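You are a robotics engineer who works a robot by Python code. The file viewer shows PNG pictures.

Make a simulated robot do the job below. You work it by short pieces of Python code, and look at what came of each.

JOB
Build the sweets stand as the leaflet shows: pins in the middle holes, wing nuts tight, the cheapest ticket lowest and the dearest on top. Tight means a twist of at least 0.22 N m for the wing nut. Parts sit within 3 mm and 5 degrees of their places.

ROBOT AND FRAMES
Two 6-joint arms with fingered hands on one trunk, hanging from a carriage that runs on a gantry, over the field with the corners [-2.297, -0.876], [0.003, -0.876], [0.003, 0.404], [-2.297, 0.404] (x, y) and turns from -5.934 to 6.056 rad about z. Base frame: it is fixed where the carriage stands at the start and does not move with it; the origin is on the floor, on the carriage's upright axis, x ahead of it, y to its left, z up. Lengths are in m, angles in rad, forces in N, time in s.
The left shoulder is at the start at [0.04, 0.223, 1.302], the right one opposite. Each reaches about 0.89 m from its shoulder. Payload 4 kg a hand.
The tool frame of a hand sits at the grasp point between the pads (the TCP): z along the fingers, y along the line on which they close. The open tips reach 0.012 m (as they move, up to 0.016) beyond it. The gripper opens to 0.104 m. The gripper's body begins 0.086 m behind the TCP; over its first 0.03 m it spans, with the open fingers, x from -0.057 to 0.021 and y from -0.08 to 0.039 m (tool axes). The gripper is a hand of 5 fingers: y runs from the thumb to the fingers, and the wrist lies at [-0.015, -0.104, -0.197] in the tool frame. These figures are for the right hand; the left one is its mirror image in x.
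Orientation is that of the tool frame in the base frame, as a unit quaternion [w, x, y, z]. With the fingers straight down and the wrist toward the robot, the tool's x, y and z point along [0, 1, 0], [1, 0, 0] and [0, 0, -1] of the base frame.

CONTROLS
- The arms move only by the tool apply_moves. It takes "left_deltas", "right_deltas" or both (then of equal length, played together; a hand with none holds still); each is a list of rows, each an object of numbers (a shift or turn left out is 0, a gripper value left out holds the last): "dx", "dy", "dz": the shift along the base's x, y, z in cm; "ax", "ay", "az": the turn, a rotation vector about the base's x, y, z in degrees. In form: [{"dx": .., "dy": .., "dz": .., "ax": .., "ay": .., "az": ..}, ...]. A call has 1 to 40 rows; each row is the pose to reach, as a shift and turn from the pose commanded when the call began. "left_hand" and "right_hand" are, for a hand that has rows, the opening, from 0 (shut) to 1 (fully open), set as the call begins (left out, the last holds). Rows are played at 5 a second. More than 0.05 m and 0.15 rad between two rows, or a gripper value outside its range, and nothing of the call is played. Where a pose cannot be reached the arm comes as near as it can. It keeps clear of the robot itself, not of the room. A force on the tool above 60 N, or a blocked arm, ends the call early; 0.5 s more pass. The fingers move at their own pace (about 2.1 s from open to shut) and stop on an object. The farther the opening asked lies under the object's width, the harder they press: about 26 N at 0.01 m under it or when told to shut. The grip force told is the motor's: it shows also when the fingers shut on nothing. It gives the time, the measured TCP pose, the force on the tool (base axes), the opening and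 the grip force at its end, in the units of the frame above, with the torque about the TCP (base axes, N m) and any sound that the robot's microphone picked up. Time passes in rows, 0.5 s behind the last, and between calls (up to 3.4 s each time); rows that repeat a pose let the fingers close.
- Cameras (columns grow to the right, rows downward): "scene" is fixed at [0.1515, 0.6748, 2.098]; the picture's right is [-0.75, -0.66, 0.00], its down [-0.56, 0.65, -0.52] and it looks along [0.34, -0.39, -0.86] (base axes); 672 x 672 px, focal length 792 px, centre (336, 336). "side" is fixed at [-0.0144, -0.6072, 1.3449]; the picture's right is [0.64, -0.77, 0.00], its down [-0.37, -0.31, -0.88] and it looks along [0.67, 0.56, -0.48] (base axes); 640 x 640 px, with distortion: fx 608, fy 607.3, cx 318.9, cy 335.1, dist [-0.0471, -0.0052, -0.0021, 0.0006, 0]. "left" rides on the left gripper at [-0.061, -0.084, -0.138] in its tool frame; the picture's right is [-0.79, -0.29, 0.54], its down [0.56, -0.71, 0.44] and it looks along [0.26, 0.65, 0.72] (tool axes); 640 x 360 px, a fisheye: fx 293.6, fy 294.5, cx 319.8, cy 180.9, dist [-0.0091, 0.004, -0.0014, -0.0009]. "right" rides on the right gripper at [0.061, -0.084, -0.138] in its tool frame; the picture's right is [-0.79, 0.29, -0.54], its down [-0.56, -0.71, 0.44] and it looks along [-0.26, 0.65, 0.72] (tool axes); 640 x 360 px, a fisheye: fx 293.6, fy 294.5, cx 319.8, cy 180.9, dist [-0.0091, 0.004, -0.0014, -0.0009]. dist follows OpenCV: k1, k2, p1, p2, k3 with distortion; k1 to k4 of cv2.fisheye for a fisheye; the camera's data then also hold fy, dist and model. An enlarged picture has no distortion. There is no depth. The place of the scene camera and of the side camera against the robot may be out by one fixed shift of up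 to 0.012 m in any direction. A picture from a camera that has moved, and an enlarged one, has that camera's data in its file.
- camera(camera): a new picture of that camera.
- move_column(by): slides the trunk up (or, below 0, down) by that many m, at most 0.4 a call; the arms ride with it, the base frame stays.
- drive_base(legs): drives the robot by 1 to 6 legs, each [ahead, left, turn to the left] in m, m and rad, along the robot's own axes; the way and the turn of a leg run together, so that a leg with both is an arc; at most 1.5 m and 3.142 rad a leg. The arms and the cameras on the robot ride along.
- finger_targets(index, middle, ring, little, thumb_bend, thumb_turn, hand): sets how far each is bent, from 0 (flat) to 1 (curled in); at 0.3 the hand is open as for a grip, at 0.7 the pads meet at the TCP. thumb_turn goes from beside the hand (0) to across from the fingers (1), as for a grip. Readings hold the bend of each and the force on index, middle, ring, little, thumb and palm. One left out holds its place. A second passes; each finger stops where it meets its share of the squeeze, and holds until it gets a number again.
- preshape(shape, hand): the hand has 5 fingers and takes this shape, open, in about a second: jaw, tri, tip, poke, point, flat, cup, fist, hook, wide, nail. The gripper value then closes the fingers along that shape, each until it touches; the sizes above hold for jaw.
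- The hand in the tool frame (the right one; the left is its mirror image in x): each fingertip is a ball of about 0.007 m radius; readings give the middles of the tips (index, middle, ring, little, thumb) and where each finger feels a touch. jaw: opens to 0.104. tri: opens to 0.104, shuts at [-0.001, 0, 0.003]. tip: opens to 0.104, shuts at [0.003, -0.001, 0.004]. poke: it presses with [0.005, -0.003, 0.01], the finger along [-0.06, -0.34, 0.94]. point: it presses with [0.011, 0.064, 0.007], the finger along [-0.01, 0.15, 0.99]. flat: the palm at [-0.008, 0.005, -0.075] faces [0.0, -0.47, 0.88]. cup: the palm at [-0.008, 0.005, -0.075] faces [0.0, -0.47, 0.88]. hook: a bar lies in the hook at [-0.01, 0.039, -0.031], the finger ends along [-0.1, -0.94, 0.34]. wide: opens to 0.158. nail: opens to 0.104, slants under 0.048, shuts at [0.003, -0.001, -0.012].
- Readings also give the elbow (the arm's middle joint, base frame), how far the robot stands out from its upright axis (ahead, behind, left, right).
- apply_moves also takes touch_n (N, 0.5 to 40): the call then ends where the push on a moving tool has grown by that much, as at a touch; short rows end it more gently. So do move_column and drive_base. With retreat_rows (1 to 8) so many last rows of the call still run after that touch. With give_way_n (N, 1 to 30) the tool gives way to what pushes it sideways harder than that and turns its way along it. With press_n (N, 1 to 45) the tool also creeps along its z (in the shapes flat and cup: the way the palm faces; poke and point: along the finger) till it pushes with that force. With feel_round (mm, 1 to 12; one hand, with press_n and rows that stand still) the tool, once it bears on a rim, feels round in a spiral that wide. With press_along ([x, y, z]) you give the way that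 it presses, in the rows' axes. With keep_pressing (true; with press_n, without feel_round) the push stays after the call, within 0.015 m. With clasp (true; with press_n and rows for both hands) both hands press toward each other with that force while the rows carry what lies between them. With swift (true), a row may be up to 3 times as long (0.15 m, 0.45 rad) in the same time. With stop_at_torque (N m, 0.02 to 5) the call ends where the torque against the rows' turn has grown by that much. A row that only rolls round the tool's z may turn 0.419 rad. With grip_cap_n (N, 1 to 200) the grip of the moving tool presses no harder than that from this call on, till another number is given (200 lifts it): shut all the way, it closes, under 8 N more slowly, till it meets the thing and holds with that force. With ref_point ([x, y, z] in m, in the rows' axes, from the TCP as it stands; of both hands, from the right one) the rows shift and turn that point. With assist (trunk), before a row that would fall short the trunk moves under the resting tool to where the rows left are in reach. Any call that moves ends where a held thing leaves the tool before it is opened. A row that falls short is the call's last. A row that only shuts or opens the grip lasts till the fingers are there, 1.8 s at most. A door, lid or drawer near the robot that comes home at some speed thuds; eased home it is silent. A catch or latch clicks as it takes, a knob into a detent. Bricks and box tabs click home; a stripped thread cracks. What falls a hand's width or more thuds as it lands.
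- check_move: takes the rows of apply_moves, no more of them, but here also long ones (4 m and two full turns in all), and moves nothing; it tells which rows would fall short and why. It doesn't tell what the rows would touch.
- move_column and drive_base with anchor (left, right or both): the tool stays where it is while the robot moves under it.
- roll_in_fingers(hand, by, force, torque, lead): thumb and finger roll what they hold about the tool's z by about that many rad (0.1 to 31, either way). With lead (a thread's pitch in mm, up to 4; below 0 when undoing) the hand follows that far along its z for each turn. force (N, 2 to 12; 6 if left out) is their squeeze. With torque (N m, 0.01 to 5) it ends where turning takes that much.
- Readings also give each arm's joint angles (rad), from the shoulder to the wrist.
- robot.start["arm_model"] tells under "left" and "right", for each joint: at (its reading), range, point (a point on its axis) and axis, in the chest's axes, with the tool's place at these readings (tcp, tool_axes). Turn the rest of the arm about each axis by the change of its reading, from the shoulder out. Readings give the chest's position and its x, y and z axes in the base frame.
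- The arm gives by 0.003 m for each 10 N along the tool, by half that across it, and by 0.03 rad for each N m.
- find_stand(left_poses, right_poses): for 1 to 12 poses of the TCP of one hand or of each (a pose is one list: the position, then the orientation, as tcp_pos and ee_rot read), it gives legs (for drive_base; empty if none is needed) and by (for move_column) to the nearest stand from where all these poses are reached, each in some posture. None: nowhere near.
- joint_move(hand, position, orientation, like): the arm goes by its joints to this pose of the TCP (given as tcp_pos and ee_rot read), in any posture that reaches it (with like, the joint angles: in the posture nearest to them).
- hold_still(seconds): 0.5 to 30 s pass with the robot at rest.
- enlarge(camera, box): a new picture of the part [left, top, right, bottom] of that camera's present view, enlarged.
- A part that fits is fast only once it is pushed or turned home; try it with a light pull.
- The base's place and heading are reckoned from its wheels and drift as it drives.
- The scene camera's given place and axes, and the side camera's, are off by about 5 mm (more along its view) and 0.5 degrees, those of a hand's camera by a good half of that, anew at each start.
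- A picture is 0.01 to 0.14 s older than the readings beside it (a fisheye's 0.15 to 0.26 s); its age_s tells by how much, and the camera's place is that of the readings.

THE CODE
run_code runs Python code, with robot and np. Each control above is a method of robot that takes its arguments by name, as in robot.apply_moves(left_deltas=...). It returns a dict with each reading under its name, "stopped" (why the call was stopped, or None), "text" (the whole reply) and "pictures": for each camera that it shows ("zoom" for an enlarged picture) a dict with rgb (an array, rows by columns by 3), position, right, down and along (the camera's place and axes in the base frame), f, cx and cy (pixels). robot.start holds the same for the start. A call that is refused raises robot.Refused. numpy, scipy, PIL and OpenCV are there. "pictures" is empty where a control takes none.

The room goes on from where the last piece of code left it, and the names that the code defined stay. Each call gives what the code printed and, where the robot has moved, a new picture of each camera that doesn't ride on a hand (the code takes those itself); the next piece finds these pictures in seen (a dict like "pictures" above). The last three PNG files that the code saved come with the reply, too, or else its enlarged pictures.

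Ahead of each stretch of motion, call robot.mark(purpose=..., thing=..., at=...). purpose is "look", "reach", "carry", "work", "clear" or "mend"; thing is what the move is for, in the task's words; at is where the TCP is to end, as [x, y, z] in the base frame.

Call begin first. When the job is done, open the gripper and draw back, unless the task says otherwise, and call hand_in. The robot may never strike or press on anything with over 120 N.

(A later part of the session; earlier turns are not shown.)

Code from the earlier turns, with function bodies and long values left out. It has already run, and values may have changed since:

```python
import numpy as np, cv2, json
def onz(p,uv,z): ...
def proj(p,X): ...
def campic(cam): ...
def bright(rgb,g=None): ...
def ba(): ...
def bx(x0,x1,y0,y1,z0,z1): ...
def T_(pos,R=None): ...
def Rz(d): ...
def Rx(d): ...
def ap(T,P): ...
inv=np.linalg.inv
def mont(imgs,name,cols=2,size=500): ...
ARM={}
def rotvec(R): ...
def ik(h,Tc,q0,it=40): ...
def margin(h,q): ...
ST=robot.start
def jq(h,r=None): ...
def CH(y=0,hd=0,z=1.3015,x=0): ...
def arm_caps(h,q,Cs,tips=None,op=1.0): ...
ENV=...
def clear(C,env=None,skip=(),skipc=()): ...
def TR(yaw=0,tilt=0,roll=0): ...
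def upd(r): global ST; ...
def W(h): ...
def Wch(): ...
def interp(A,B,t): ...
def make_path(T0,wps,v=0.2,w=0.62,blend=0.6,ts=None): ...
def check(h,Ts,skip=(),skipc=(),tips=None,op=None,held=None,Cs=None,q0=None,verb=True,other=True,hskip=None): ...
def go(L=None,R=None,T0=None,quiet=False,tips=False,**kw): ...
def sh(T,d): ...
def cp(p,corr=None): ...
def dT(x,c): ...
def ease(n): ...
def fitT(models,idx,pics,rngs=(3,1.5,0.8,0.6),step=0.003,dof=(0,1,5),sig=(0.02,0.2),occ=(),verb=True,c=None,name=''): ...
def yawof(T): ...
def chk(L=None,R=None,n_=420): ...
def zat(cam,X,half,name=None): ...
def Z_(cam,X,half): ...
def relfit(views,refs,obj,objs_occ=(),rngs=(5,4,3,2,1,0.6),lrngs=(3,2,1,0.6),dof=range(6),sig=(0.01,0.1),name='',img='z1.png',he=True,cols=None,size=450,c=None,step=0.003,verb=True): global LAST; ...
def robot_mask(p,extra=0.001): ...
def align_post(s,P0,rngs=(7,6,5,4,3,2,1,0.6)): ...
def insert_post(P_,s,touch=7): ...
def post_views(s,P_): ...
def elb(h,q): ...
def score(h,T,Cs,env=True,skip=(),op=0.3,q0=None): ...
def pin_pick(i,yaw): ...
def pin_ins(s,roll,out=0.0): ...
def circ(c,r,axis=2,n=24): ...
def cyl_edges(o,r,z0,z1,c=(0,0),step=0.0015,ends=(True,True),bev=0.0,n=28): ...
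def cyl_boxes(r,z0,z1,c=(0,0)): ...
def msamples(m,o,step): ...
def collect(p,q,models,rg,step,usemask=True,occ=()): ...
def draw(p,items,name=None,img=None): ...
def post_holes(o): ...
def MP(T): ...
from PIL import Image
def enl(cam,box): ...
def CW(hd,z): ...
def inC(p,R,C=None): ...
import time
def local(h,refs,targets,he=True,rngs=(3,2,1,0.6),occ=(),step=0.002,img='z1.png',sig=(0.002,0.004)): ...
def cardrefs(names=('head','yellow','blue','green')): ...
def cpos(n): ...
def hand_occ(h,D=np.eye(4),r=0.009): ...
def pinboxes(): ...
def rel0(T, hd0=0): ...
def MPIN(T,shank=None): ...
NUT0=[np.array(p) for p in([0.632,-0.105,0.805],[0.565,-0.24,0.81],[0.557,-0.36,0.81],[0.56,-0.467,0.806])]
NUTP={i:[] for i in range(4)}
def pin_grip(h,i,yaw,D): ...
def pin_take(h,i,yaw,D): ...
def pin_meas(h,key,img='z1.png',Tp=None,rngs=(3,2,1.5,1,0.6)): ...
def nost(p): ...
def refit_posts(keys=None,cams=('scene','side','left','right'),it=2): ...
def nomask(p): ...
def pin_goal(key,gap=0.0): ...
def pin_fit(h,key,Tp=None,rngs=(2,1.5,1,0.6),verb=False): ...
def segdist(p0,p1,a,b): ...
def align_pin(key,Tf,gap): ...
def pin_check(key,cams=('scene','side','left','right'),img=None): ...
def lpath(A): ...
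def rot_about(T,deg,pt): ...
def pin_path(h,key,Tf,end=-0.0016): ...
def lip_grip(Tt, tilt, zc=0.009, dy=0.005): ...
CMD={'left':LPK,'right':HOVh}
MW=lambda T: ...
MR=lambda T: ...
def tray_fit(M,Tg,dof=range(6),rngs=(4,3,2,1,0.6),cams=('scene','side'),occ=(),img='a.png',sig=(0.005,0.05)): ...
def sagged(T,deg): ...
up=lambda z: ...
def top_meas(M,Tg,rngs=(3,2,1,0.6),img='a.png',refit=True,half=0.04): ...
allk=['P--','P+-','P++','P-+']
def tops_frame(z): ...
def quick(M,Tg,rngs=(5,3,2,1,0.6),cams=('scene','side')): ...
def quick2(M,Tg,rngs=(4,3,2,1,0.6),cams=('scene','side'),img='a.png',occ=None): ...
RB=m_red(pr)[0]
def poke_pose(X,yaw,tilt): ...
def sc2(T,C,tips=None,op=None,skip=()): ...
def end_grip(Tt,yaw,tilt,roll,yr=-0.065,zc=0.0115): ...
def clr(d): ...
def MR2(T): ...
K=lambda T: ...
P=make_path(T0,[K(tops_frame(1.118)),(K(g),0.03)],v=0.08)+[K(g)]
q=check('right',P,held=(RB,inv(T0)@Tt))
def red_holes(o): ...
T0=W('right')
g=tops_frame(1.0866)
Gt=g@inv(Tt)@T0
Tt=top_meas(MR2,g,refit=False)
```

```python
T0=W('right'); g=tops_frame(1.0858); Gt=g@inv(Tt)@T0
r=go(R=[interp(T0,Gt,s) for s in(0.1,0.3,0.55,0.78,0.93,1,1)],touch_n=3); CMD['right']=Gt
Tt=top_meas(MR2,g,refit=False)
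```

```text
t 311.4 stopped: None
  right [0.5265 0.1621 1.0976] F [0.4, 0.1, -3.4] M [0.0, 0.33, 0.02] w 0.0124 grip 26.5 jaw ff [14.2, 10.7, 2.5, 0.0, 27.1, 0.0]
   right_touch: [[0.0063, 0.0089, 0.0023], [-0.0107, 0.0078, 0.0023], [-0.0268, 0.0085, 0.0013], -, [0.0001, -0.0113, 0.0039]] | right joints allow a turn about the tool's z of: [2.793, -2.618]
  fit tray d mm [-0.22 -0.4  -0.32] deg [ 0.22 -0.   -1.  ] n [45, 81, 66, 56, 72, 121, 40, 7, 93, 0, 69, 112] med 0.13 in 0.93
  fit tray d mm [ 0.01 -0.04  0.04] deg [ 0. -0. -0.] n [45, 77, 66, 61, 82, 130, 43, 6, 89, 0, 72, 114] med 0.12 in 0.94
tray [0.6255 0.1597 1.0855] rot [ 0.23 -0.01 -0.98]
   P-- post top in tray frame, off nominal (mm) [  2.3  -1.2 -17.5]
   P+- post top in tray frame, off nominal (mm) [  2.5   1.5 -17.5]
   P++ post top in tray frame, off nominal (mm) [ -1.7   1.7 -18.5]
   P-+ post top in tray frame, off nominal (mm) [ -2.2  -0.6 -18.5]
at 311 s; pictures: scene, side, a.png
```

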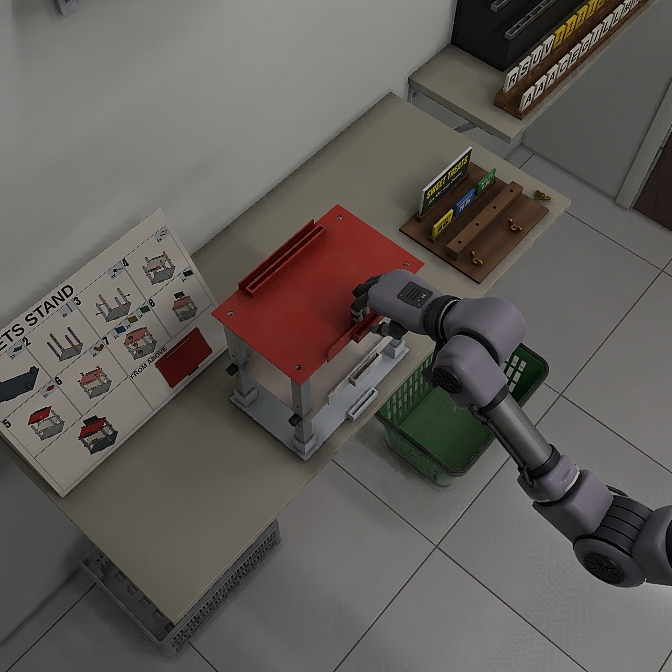

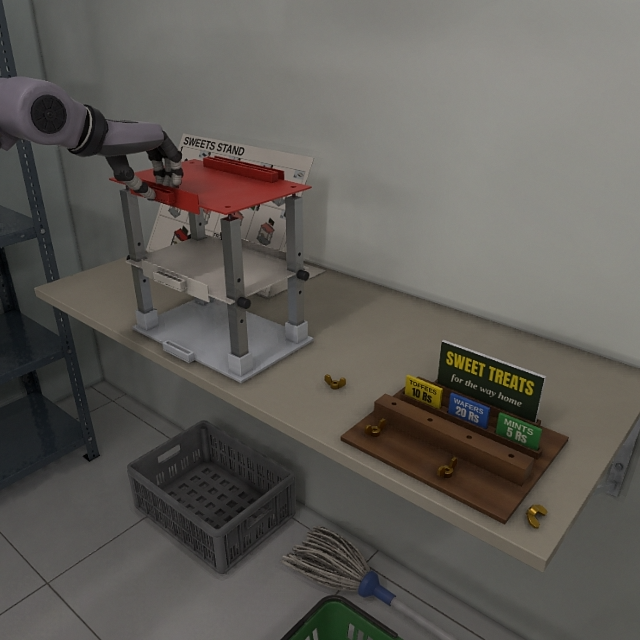

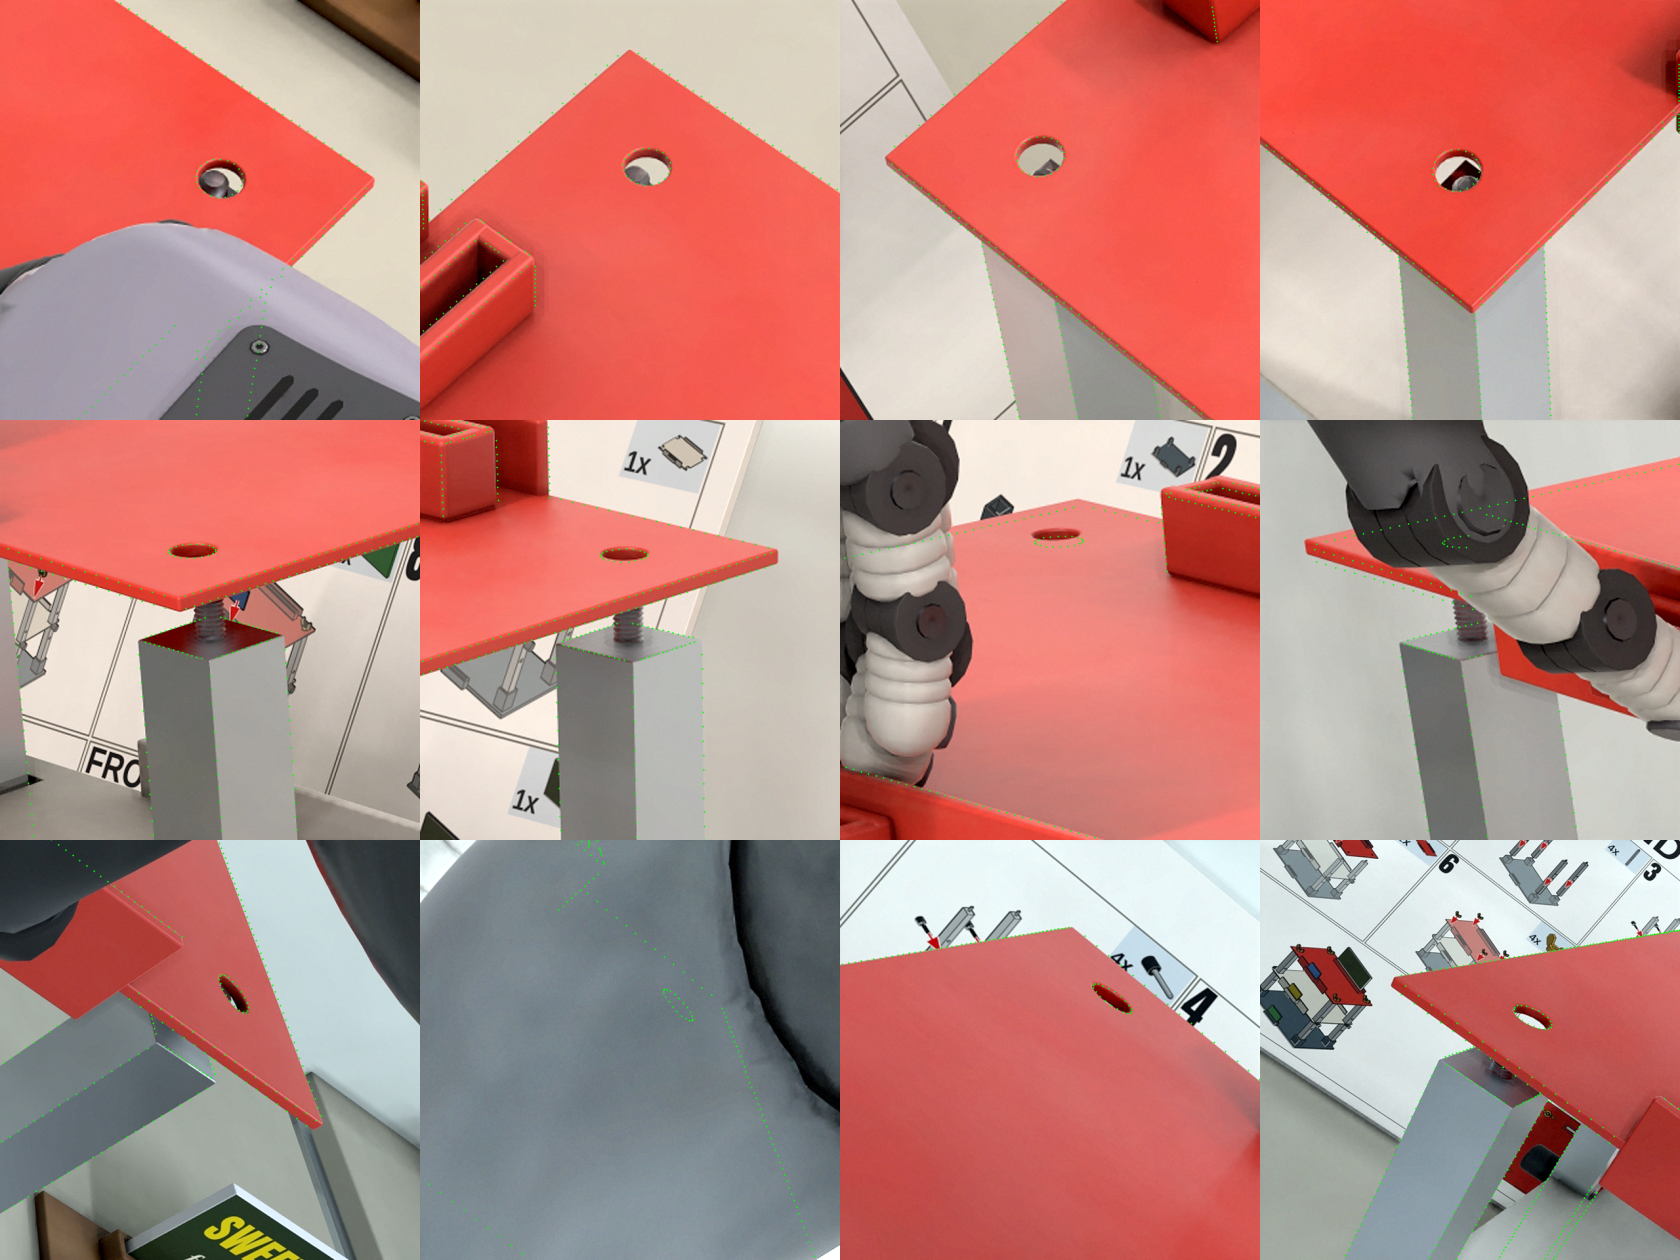

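```python
T0=CMD['right']; c=ap(inv(W('right')),ap(Tt,[-0.06,0,0])); c=ap(T0,c)
A=dT(np.r_[0.0002,-0.0003,-0.0003,0,0,np.radians(0.55)],c)@T0
P=[interp(T0,A,s) for s in(0.15,0.4,0.65,0.85,1)]+[sh(A,[0,0,-d]) for d in(0.0006,0.0014,0.0024,0.0036,0.005,0.007,0.009,0.011,0.013,0.0145,0.0155,0.0165)]
r=go(R=P,T0=CMD,touch_n=3.5)
if not r['stopped']: CMD['right']=P[-1]
Tt=quick(MR2,tops_frame(1.07))
mont([bright(Z_(c,ap(ENV[k][1],[0,0,0.132]),0.03)['rgb']) for c in('scene','side') for k in allk],'a.png',4,400)
```

```text
t 315.1 stopped: None
  right [0.5265 0.1634 1.0821] F [-0.9, 0.8, -1.5] M [-0.02, 0.3, 0.02] w 0.0124 grip 25.9 jaw ff [13.8, 10.5, 3.6, 0.0, 27.7, 0.0]
   right_touch: [[0.0079, 0.0088, 0.0025], [-0.0104, 0.0074, 0.0026], [-0.0271, 0.0083, 0.0003], -, [-0.0006, -0.0106, 0.0044]] | right joints allow a turn about the tool's z of: [2.793, -2.443]
  t 315.1 off mm [-1.1 -0.3  0.9] rot [ 0.08 -0.59 -0.48]
at 315 s; pictures: scene, side, a.png
```

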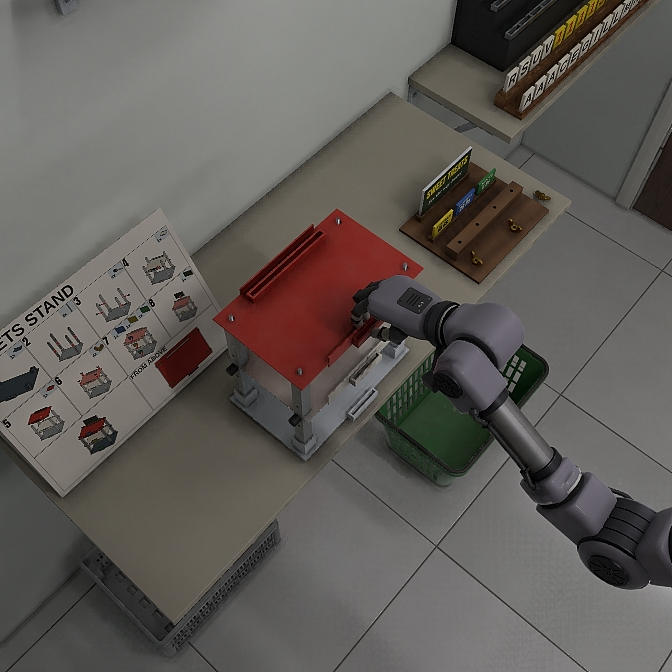

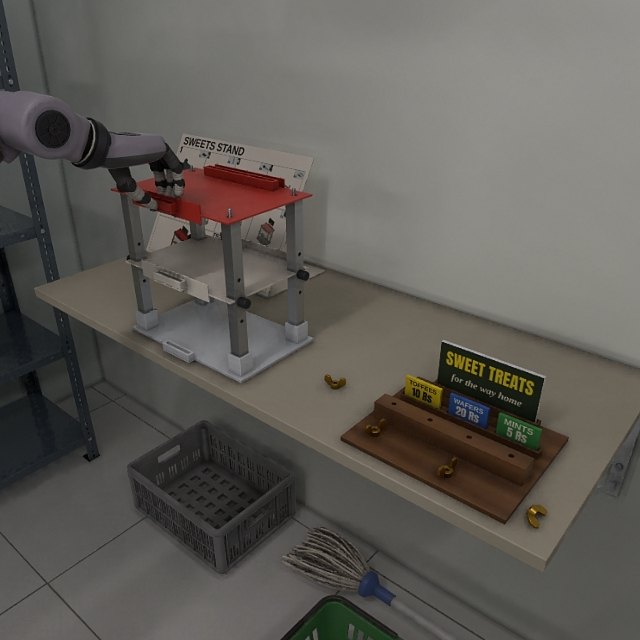

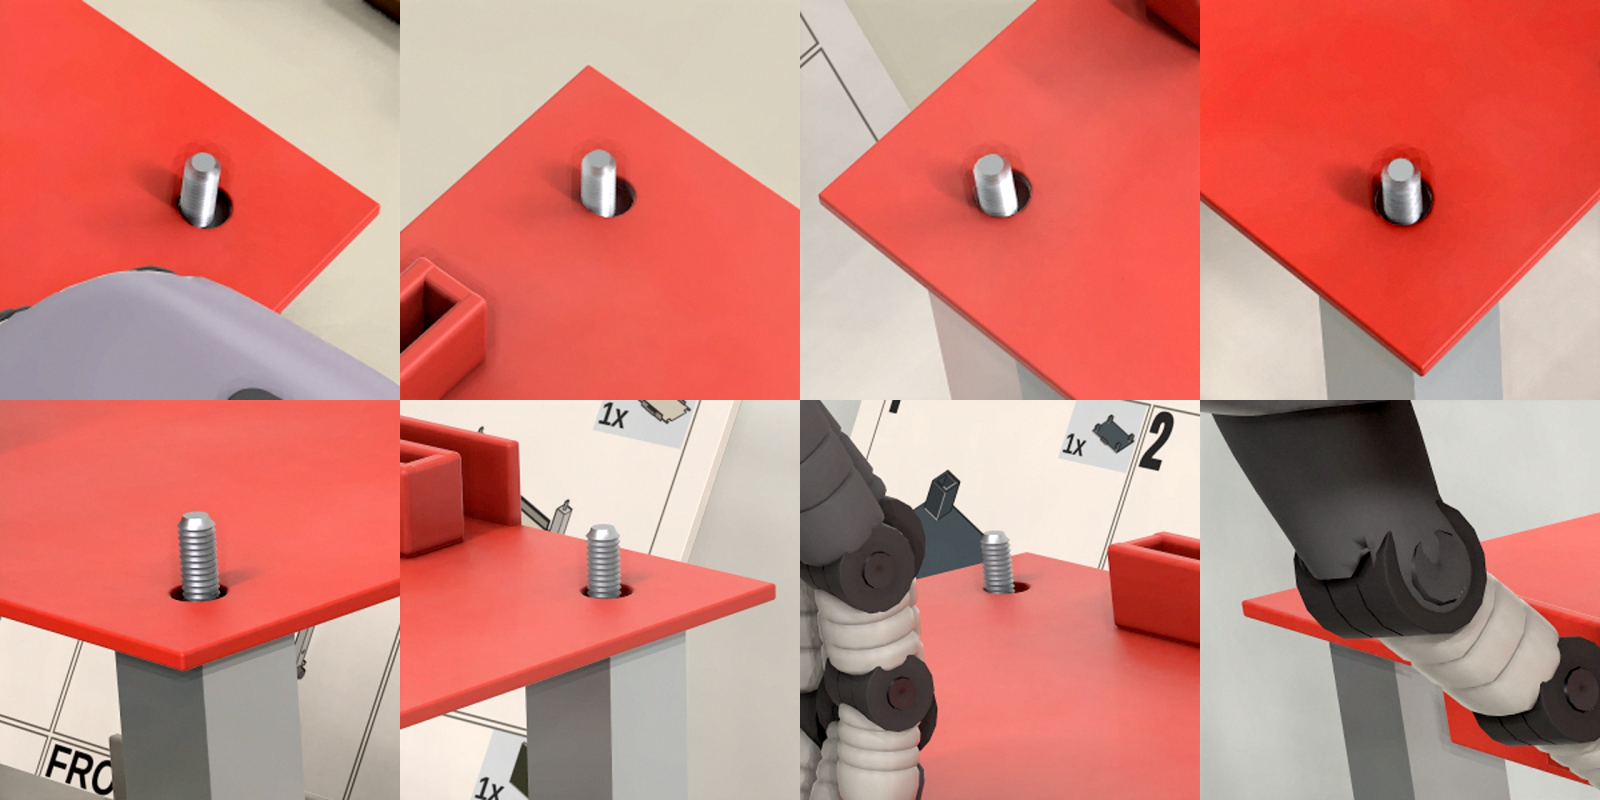

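```python
ims=[]
for i in range(4):
    for c in('side','scene'):
        z=Z_(c,NUT0[i]+[0,0,0.003],0.026); NUTP[i]=[p for p in NUTP[i] if p['cam']!=c]+[z]; ims.append(bright(z['rgb']))
mont(ims[:4],'a.png',2,700); mont(ims[4:],'b.png',2,700)
print([(i,[(p['cam'],p['rgb'].shape) for p in NUTP[i]]) for i in range(4)])
```

```text
[(0, [('side', (640, 640, 3)), ('scene', (672, 672, 3))]), (1, [('left', (640, 640, 3)), ('left', (640, 640, 3)), ('side', (640, 640, 3)), ('scene', (672, 672, 3))]), (2, [('left', (640, 640, 3)), ('left', (640, 640, 3)), ('side', (640, 640, 3)), ('scene', (672, 672, 3))]), (3, [('left', (640, 640, 3)), ('left', (640, 640, 3)), ('side', (640, 640, 3)), ('scene', (672, 672, 3))])]
at 315 s; pictures: a.png, b.png
```

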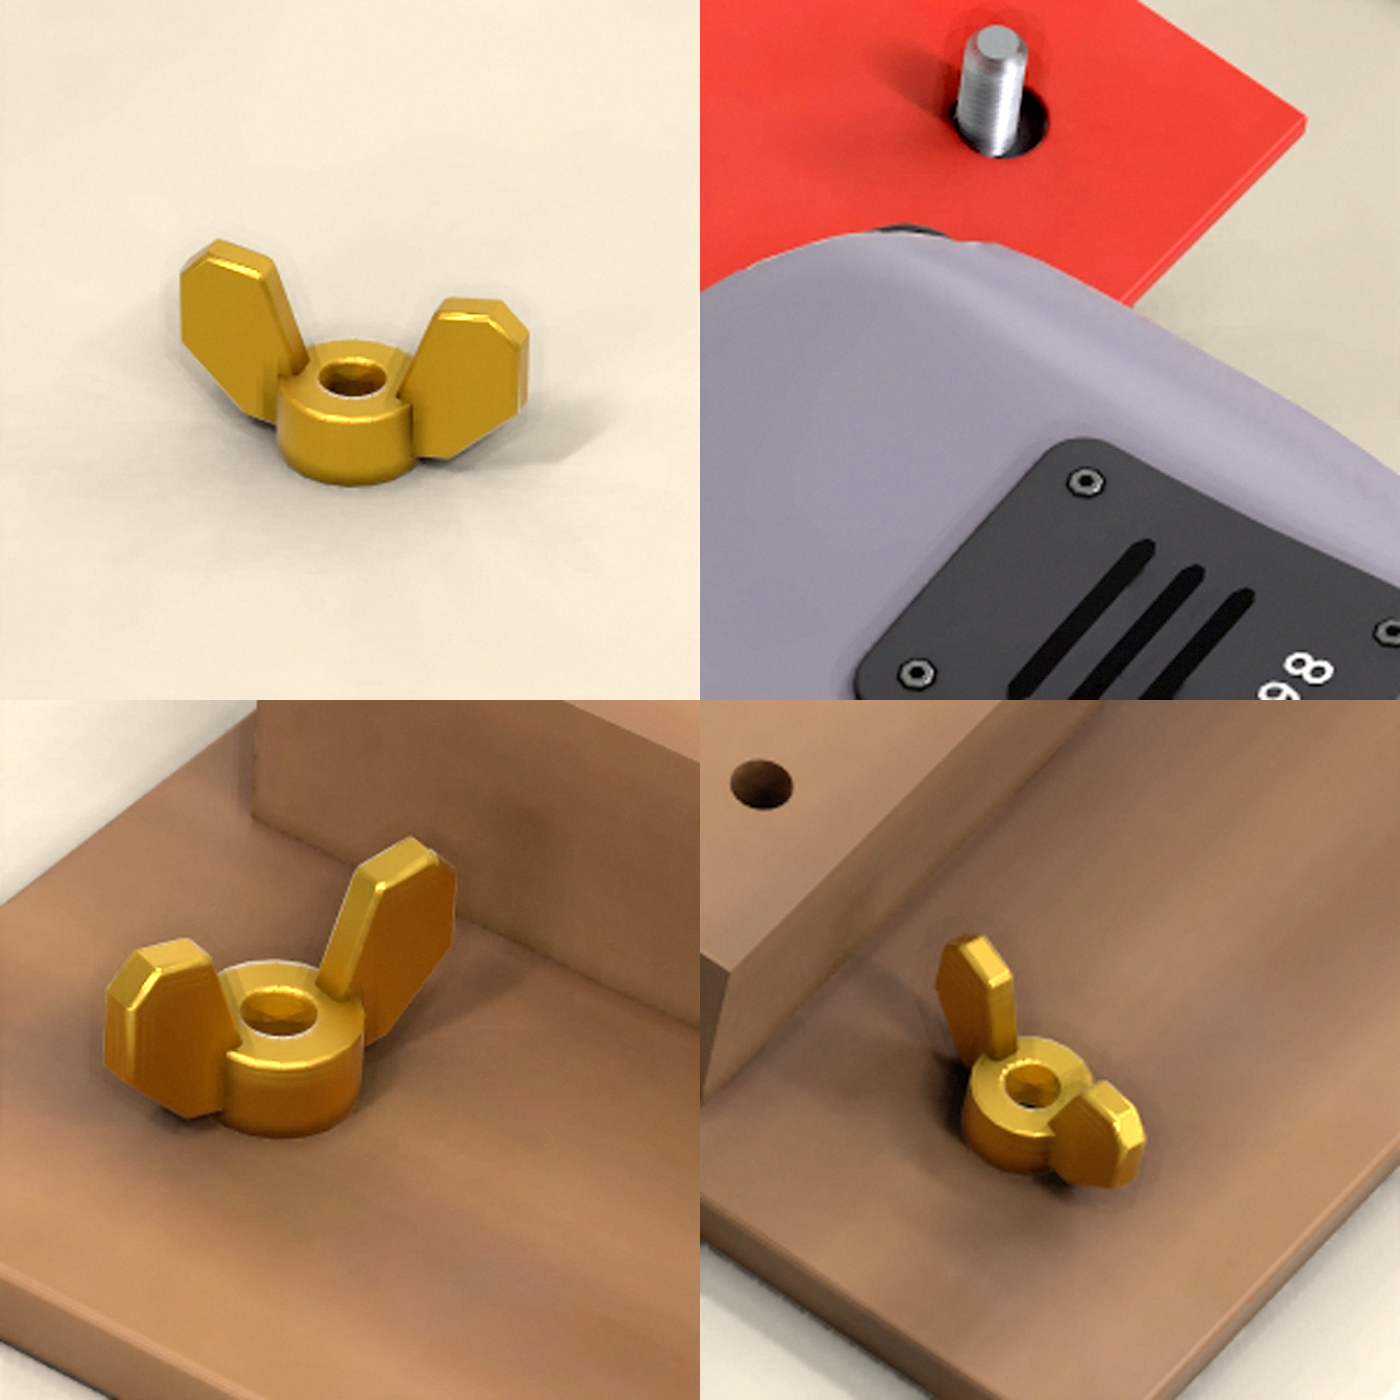

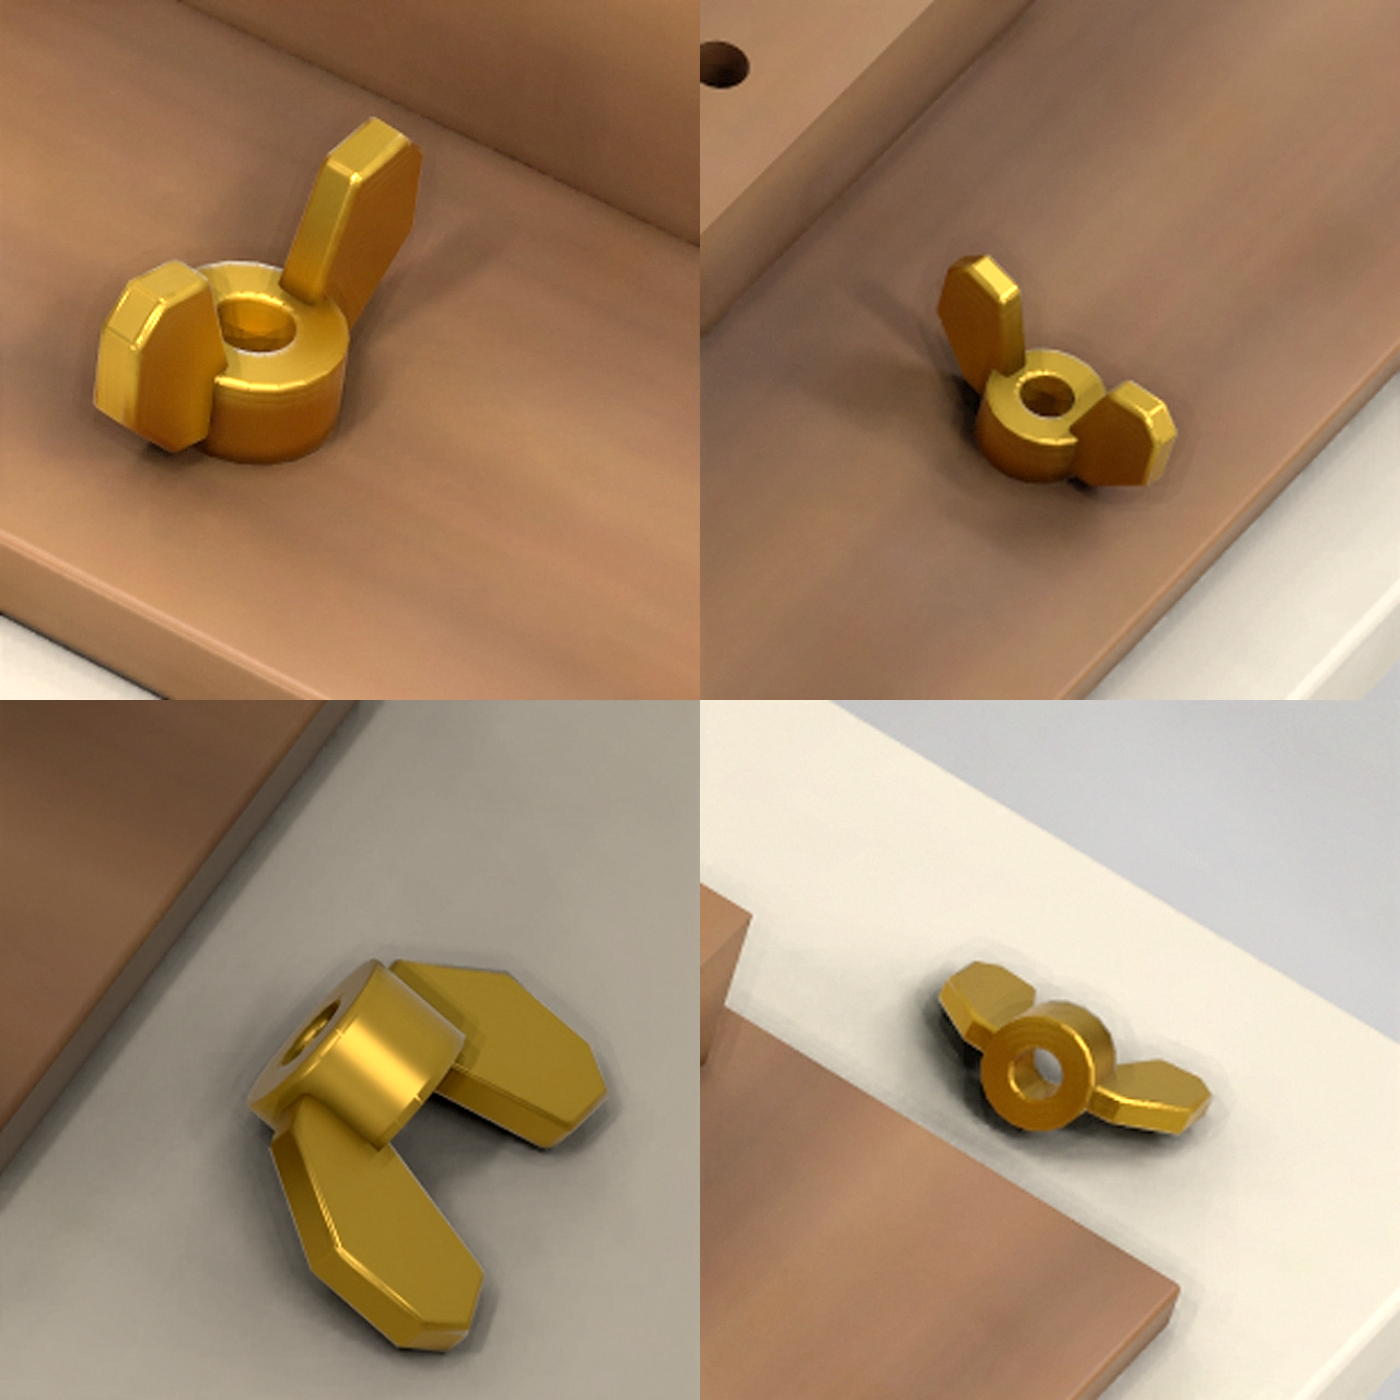

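```python
from scipy.optimize import least_squares
p0=[p for p in NUTP[0] if p['cam']=='side'][0]; q0=cp(p0); s=640/700
Lw=np.array([(276,424),(252,417),(183,345),(181,272),(205,255),(262,272),(292,372)])*s; Rw=np.array([(415,456),(446,460),(514,415),(517,350),(488,320),(437,313),(399,400)])*s
def f(x):
    T=T_([x[0],x[1],0.7992],Rz(x[2])); V=x[3:17].reshape(7,2); t=0.0018
    P=np.vstack([np.c_[-V[:,0],np.full(7,-t),V[:,1]],np.c_[V[:,0],np.full(7,-t),V[:,1]]])
    r=(proj(q0,ap(T,P))-np.vstack([Lw,Rw])).ravel()
    c=ap(T,[[0,0,x[17]]]); d=(q0['position']-T[:3,3])[:2]; d/=np.linalg.norm(d); e=np.array([-d[1],d[0]])
    r2=(proj(q0,c)-np.array([351,378])*s).ravel(); fb=proj(q0,[np.r_[T[:2,3]+d*(x[18]-0.0004),0.7992]])[0]-np.array([346,486])*s
    sl=proj(q0,[np.r_[T[:2,3]+e*x[18],0.803],np.r_[T[:2,3]-e*x[18],0.803]])[:,0]; w=abs(sl[0]-sl[1])-(414-277)*s
    return np.r_[r,r2,fb,w,(V[2,0]-V[3,0])*2e4,(V[4,1]-V[5,1])*2e4]
x0=np.r_[0.632,-0.105,-70,np.array([(7,2),(10,2),(18,9),(18,16),(16,19),(10,19),(5.5,8)]).ravel()/1000,0.009,0.007]
so=least_squares(f,x0,x_scale=np.r_[.001,.001,1,[.001]*16]); x=so.x; print(np.round(x[:3],4),np.round(x[3:17].reshape(7,2)*1000,1).tolist(),x[17:],np.abs(so.fun).mean())
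```

```text
[  0.6282  -0.1088 -72.5458] [[7.4, 2.3], [10.3, 2.5], [17.6, 9.4], [17.7, 17.6], [15.0, 20.0], [9.3, 20.0], [5.7, 8.7]] [0.0086 0.0068] 1.33849456294863
at 315 s; pictures: none, as the robot has not moved
```

```python
from scipy.spatial import ConvexHull
NW=np.array([(5.5,2.3),(10.3,2.4),(17.8,9.4),(17.8,17.5),(15.1,20),(9.3,20),(5.5,8.3)])/1000; NT=0.0018; NR=0.0069; NH=0.0086
def _piece(P):
    H=ConvexHull(P); E=[]
    for i,(sx,nb) in enumerate(zip(H.simplices,H.neighbors)):
        for k in range(3):
            j=nb[k]
            if j>i and H.equations[i,:3]@H.equations[j,:3]<0.9999: E.append((np.delete(sx,k),i,j))
    return P,H.equations,E
def _nut_pieces():
    a=np.linspace(0,2*np.pi,28,endpoint=False); ring=lambda r,z:np.c_[r*np.cos(a),r*np.sin(a),np.full(28,z)]
    out=[_piece(np.vstack([ring(NR-0.0004,0),ring(NR,0.0005),ring(NR,0.007),ring(0.0045,NH)]))]
    for sg in(-1,1): out.append(_piece(np.vstack([np.c_[sg*NW[:,0],np.full(7,t),NW[:,1]] for t in(-NT+0.0002,NT-0.0002)])))
    return out
NPC=_nut_pieces()
def _hits(eq,o,P):
    d=P-o; a=eq[:,:3]@o+eq[:,3]; b=d@eq[:,:3].T
    with np.errstate(all='ignore'): t=-a/b
    lo=np.where(b<0,t,-9).max(1); hi=np.where(b>0,t,9).min(1); return hi-lo>2e-4*1
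def nut_edges(o,step=0.001):
    Ps=[];Ds=[]
    for n,(P,eq,E) in enumerate(NPC):
        fr=eq[:,:3]@o+eq[:,3]>0
        for (a,b),i,j in E:
            if fr[i]!=fr[j]:
                d=P[b]-P[a]; L=np.linalg.norm(d); m=max(1,int(round(L/step))); Q=P[a]+d*((np.arange(m)+0.5)/m)[:,None]
                k=np.ones(m,bool)
                for n2,pc in enumerate(NPC):
                    if n2!=n: k&=~_hits(pc[1],o,Q)
                Ps.append(Q[k]); Ds.append(np.tile(d/L,(k.sum(),1)))
    return np.vstack(Ps),np.vstack(Ds)
NBX=[bx(-0.017,0.017,-0.0015,0.0015,0.0095,0.0195),bx(-0.0048,0.0048,-0.0048,0.0048,0.0003,0.007)]
def MN(T): return ([bx(-1e-4,1e-4,-1e-4,1e-4,0.003,0.0032)],T,None,nut_edges,False)
def pick_nut(pics,Pl,uv,T0,dof):
    def f(x):
        y=np.zeros(6); y[list(dof)]=x; T=dT(y,T0[:3,3])@T0
        return np.concatenate([(proj(cp(p),ap(T,P))-np.array(u)*p['rgb'].shape[0]/700).ravel() for p,P,u in zip(pics,Pl,uv)])
    x=least_squares(f,np.zeros(len(dof)),x_scale=np.array([.001]*3+[.02]*3)[list(dof)]).x; y=np.zeros(6); y[list(dof)]=x; return dT(y,T0[:3,3])@T0
pc=lambda i,c:[p for p in NUTP[i] if p['cam']==c][0]
K3=[[-0.0122,0,0.02],[0.0122,0,0.02],[0,0,NH]]
NUT=[T_([0.6282,-0.1088,0.7992],Rz(-72.5)),
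 pick_nut([pc(1,'side'),pc(1,'scene')],[K3,K3],[[(168,255),(392,165),(279,310)],[(410,400),(288,262),(332,386)]],T_([0.56,-0.24,0.804],Rz(0)),(0,1,5)),
 pick_nut([pc(2,'side'),pc(2,'scene')],[K3,K3],[[(168,283),(362,147),(256,323)],[(436,398),(295,280),(348,395)]],T_([0.56,-0.36,0.804],Rz(0)),(0,1,5)),
 pick_nut([pc(3,'side'),pc(3,'scene')],[[[0,0,0],[-0.0122,0,0.02],[0.0122,0,0.02]]]*2,[[(308,332),(462,612),(572,430)],[(335,375),(480,378),(303,272)]],T_([0.56,-0.46,0.808],Rx(108)),range(6))]
ims=[]
for i in range(4):
    ps=[nomask(dict(p)) for p in NUTP[i] if not(i==0 and p['cam']=='scene')]
    NUT[i]=fitT([MN(NUT[i])],[0],ps,rngs=(1.5,1,0.6),dof=(0,1,5) if i==0 else (0,1,2,5) if i<3 else range(6),sig=(0.002,0.1),step=0.001,name='nut%d'%i); print(NUT[i][:3,3],'yaw %.1f'%yawof(NUT[i]),NUT[i][:3,2])
    ims+=[draw(p,[MN(NUT[i])]) for p in ps]
mont(ims,'a.png',5,380)
```

```text
fit nut0 d mm [-0.05  0.04  0.  ] deg [ 0.    0.   -0.24] n [89] med 0.09 in 0.96
[ 0.6282 -0.1088  0.7992] yaw -72.7 [0. 0. 1.]
  fit nut1 d mm [-0.62 -0.36  2.09] deg [0.   0.   0.41] n [86, 84, 88, 37] med 0.14 in 0.91
[ 0.5626 -0.2332  0.8061] yaw -17.0 [0. 0. 1.]
  fit nut2 d mm [0.21 0.35 0.59] deg [ 0.    0.   -0.75] n [51, 49, 72, 29] med 0.11 in 0.91
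[ 0.5541 -0.3533  0.8046] yaw -9.8 [0. 0. 1.]
  fit nut3 d mm [-0.61 -0.01  0.08] deg [-2.17 -0.99  0.69] n [87, 78, 87, 17] med 0.11 in 0.92
[ 0.5592 -0.4632  0.8085] yaw 3.1 [ 0.052  -0.9251 -0.3761]
at 315 s; pictures: a.png
```

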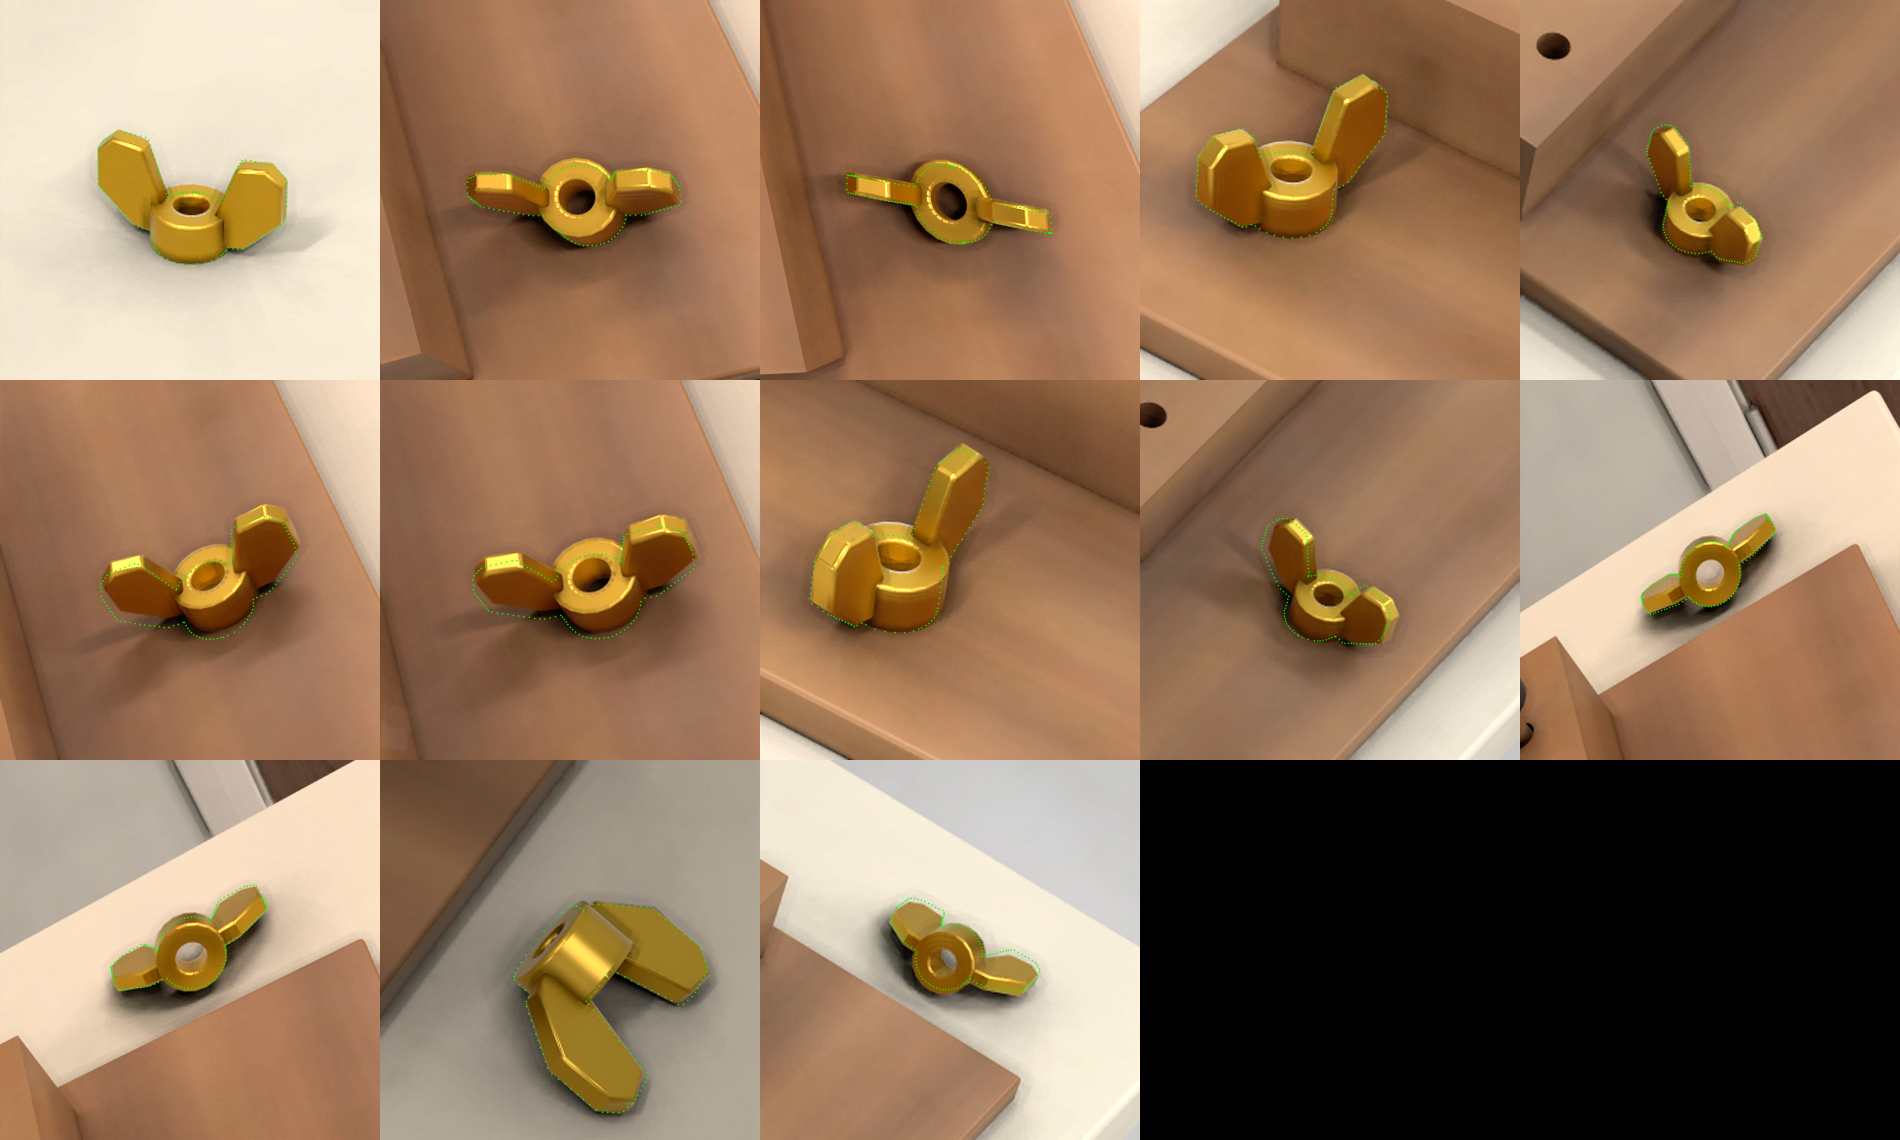

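```python
RTOP=tops_frame(1.0699); ENV['red']=MR(RTOP)
STUD={k:ap(ENV[k][1],[0,0,0.144]) for k in allk}; print(STUD)
def okq(h,T,C,q0):
    q,ok=ik(h,inv(C)@T,q0,25)
    return (min(margin(h,q),(elb(h,q)-0.165)*10) if ok else -1),q
def yawrange(X,C,h='right',lim=0.1,st=15,y0=None):
    y0=round(yawof(C)/st)*st if y0 is None else y0
    m,q0=okq(h,T_(X,TR(y0)),C,ARM[h]['at']); 
    if m<lim:
        y0-=30; m,q0=okq(h,T_(X,TR(y0)),C,ARM[h]['at'])
        if m<lim: return (0,0)
    out=[]
    for sg in(-1,1):
        q=q0; y=y0
        while abs(y-y0)<200:
            m,q1=okq(h,T_(X,TR(y+sg*st)),C,q)
            if m<lim: break
            q=q1; y+=sg*st
        out.append(y)
    return tuple(out)
t0=time.time()
for cx,cy,hd in((0,0.30,30),(-0.08,0.30,30),(-0.08,0.37,20),(-0.17,0.37,0),(-0.17,0.37,25),(-0.12,0.25,40),(0,0.37,10),(0,0.22,0)):
    for z in(1.4,1.55):
        C=CH(cy,hd,z,cx); print((cx,cy,hd,z),[yawrange(STUD[k]+[0,0,0.016],C) for k in allk])
    print('      picks',[[round(okq('right',T_(NUT[i][:3,3]+[0,0,0.017],TR(yawof(NUT[i]))),CH(cy,hd,z,cx),ARM['right']['at'])[0],2) for i in range(4)] for z in(1.15,1.3)],'left',clear(arm_caps('left',jq('left'),CH(cy,hd,1.4,cx),op=0.3))[:2])
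print(time.time()-t0)
```

```text
{'P--': array([0.5571, 0.0339, 1.0815]), 'P+-': array([0.6974, 0.0359, 1.0816]), 'P++': array([0.6943, 0.2861, 1.0815]), 'P-+': array([0.5538, 0.2845, 1.0815])}
(0, 0.3, 30, 1.4) [(0, 0), (-45, 0), (-60, 105), (0, 105)]
(0, 0.3, 30, 1.55) [(-60, 0), (-120, 90), (-75, 105), (0, 120)]
      picks [[-1, -1, -1, -1], [np.float64(0.5), -1, -1, -1]] left (0.0652, 'shelving')
(-0.08, 0.3, 30, 1.4) [(0, 0), (-90, 75), (-60, 90), (-45, 90)]
(-0.08, 0.3, 30, 1.55) [(-75, 120), (-75, 45), (-45, 60), (-90, 120)]
      picks [[np.float64(0.26), -1, -1, -1], [np.float64(0.63), np.float64(0.36), -1, -1]] left (0.0652, 'shelving')
(-0.08, 0.37, 20, 1.4) [(-45, 90), (-75, 45), (-60, 75), (-60, 90)]
(-0.08, 0.37, 20, 1.55) [(-135, 105), (-45, 15), (-30, 45), (-105, 135)]
      picks [[np.float64(0.44), -1, -1, -1], [np.float64(0.14), np.float64(0.53), -1, -1]] left (0.0338, 'shelving')
(-0.17, 0.37, 0, 1.4) [(-60, 30), (0, 0), (0, 0), (0, 0)]
(-0.17, 0.37, 0, 1.55) [(-30, 0), (0, 0), (0, 0), (0, 15)]
      picks [[-1, -1, -1, -1], [-1, -1, -1, -1]] left (0.1405, 'shelving')
(-0.17, 0.37, 25, 1.4) [(-90, 75), (0, 0), (-15, 15), (-75, 105)]
(-0.17, 0.37, 25, 1.55) [(-90, 60), (0, 0), (0, 0), (-75, 90)]
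      picks [[-1, np.float64(0.37), -1, -1], [-1, -1, -1, -1]] left (0.0126, 'shelving')
(-0.12, 0.25, 40, 1.4) [(0, 0), (-90, 75), (-60, 75), (-30, 105)]
(-0.12, 0.25, 40, 1.55) [(-75, 135), (-60, 45), (-30, 60), (-90, 135)]
      picks [[np.float64(0.32), -1, -1, -1], [np.float64(0.62), -1, -1, -1]] left (0.0919, 'shelving')
(0, 0.37, 10, 1.4) [(-45, 90), (-105, 75), (-75, 90), (0, 0)]
(0, 0.37, 10, 1.55) [(-105, 105), (-75, 45), (-45, 75), (0, 0)]
      picks [[np.float64(0.32), -1, -1, -1], [np.float64(0.58), np.float64(0.76), -1, -1]] left (0.0865, 'shelving')
(0, 0.22, 0, 1.4) [(0, 0), (-75, 75), (0, 0), (0, 0)]
(0, 0.22, 0, 1.55) [(0, 0), (-45, 45), (0, 0), (0, 0)]
      picks [[np.float64(0.32), np.float64(0.53), np.float64(0.76), np.float64(0.45)], [np.float64(0.33), np.float64(0.77), np.float64(0.79), -1]] left (0.1943, 'table')
1.8781204223632812
at 315 s; pictures: none, as the robot has not moved
```

```python
def okq2(h,T,C):
    best=(-1,None)
    for q0 in(ARM[h]['at'],np.array([0.3,0.6,1.3,0.5,-1.0,-0.3]),np.array([0.7,0.1,1.2,0.0,-1.2,0.0])):
        q,ok=ik(h,inv(C)@T,q0,50)
        if ok: best=max(best,(min(margin(h,q),(elb(h,q)-0.165)*10),q),key=lambda b:b[0]); 
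        if best[0]>0.15: break
    return best
def pickT(i,yaw=None): return T_(NUT[i][:3,3]+[0,0,0.017],TR(yawof(NUT[i]) if yaw is None else yaw))
def span(r): return r[1]-r[0]
t0=time.time()
for nm,nuts,studs,cys,hds in(('A',(0,1),('P++','P-+'),(0.30,0.34,0.38),(10,17,24,31)),('B',(2,3),('P+-','P--'),(0.12,0.17,0.22,0.27),(-5,3,10,18,26))):
    res=[]
    for cx in(0,-0.05,-0.1):
      for cy in cys:
        for hd in hds:
            zp=[z for z in(1.2,1.25,1.3,1.35,1.4) if min(okq2('right',pickT(i),CH(cy,hd,z,cx))[0] for i in nuts)>0.2]
            if not zp: continue
            for z in(1.4,1.5):
                rs=[yawrange(STUD[k]+[0,0,0.016],CH(cy,hd,z,cx)) for k in studs]
                res.append((min(span(r) for r in rs),z,cx,cy,hd,zp,rs,clear(arm_caps('left',jq('left'),CH(cy,hd,1.4,cx),op=0.3))[0]))
    for zz in(1.4,1.5):
        for r in sorted([r for r in res if r[1]==zz],key=lambda r:-r[0])[:5]: print(nm,r)
print(time.time()-t0)
```

```text
A (150, 1.4, 0, 0.38, 24, [1.35, 1.4], [(-60, 90), (-45, 105)], 0.0066)
A (150, 1.4, -0.05, 0.3, 31, [1.35, 1.4], [(-90, 105), (-45, 105)], 0.0621)
A (135, 1.4, -0.05, 0.34, 24, [1.3, 1.35], [(-75, 90), (-45, 90)], 0.0466)
A (135, 1.4, -0.05, 0.34, 31, [1.35, 1.4], [(-75, 105), (-30, 105)], 0.0221)
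A (135, 1.4, -0.05, 0.38, 17, [1.2, 1.25, 1.3], [(-75, 75), (-60, 75)], 0.0382)
A (180, 1.5, 0, 0.38, 31, [1.4], [(-75, 120), (-60, 120)], -0.0179)
A (180, 1.5, -0.05, 0.38, 31, [1.35], [(-90, 90), (-60, 120)], -0.0179)
A (165, 1.5, 0, 0.38, 24, [1.35, 1.4], [(-90, 105), (-60, 105)], 0.0066)
A (165, 1.5, -0.05, 0.3, 31, [1.35, 1.4], [(-75, 90), (-60, 120)], 0.0621)
A (165, 1.5, -0.05, 0.34, 31, [1.35, 1.4], [(-75, 90), (-60, 120)], 0.0221)
B (150, 1.4, 0, 0.12, 26, [1.35, 1.4], [(-60, 90), (-45, 105)], 0.2588)
B (150, 1.4, -0.05, 0.17, 18, [1.25, 1.3], [(-75, 75), (-60, 90)], 0.2433)
B (135, 1.4, 0, 0.17, 18, [1.3, 1.35], [(-75, 90), (-45, 90)], 0.2433)
B (135, 1.4, -0.05, 0.12, 18, [1.25, 1.3, 1.35], [(-60, 75), (-60, 75)], 0.2933)
B (135, 1.4, -0.05, 0.12, 26, [1.3, 1.35], [(-90, 90), (-45, 90)], 0.2588)
B (180, 1.5, 0, 0.17, 26, [1.35], [(-90, 120), (-60, 120)], 0.2088)
B (165, 1.5, 0, 0.12, 26, [1.35, 1.4], [(-105, 120), (-60, 105)], 0.2588)
B (165, 1.5, -0.05, 0.12, 26, [1.3, 1.35], [(-75, 90), (-60, 105)], 0.2588)
B (165, 1.5, -0.05, 0.17, 26, [1.3], [(-75, 90), (-60, 105)], 0.2088)
B (135, 1.5, 0, 0.17, 18, [1.3, 1.35], [(-90, 90), (-30, 105)], 0.2433)
29.024991989135742
at 315 s; pictures: none, as the robot has not moved
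```

```python
ps=campic('side'); print('shelving foot',onz(ps,(92,458),0.0))
Image.fromarray(bright(campic('left')['rgb'])).save('b.png')
CA=CH(0.30,31,1.41,-0.05); Cn=Wch()
for H in (T_([0.58,0.0,1.13],TR(-20)),T_([0.56,0.02,1.13],TR(-30)),T_([0.60,-0.02,1.12],TR(-20,10))):
    q=jq('right'); ms=[]
    for s in np.linspace(0,1,9):
        C=interp(Cn,sh(CA,[0,0,Cn[2,3]-1.41]),s); q,ok=ik('right',inv(C)@H,q,60); ms.append(round(float(min(margin('right',q),(elb('right',q)-0.165)*10)),2) if ok else -1)
    print(ms,q)
for z in(1.37,1.41,1.45):
    C=CH(0.30,31,z,-0.05); print(z,[yawrange(STUD[k]+[0,0,0.016],C,st=10) for k in('P++','P-+')],[okq2('right',pickT(i),C) for i in(0,1)],okq2('right',pickT(0,107),C)[0])
```

```text
shelving foot [0.7043 0.9955 0.    ]
[0.52, 0.56, 0.46, 0.38, 0.32, 0.3, 0.39, -1, -1] [ 0.1117  1.0132  2.1675  0.6824 -1.9567  1.2432]
[0.47, 0.47, 0.37, 0.29, 0.21, 0.16, 0.15, -1, -1] [-0.182   1.4438  2.3134  0.905  -1.6827  1.7754]
[0.54, 0.63, 0.68, 0.6, 0.55, 0.54, 0.56, -1, -1] [-0.0534  1.0422  2.2246  0.5721 -1.7405  1.2612]
1.37 [(-70, 110), (-30, 100)] [(np.float64(0.5356499742770694), array([ 0.2258,  0.6088,  0.8856, -0.0564, -1.2105,  1.6615])), (np.float64(0.3371423563215497), array([-0.4892,  1.0021,  1.117 ,  0.6252, -0.3371,  0.9057]))] -1
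1.41 [(-80, 110), (-40, 100)] [(np.float64(0.2534249531632792), array([ 0.3416,  0.55  ,  0.6034, -0.1528, -1.0265,  1.6832])), (np.float64(0.3324784863963256), array([-0.2901,  0.882 ,  0.9325,  0.7292, -0.3325,  0.5988]))] -1
1.45 [(-80, 100), (-50, 110)] [(-1, None), (np.float64(0.29517203683479254), array([-0.0498,  0.7955,  0.6452,  0.9683, -0.2982,  0.1511]))] -1
at 315 s; pictures: b.png
```

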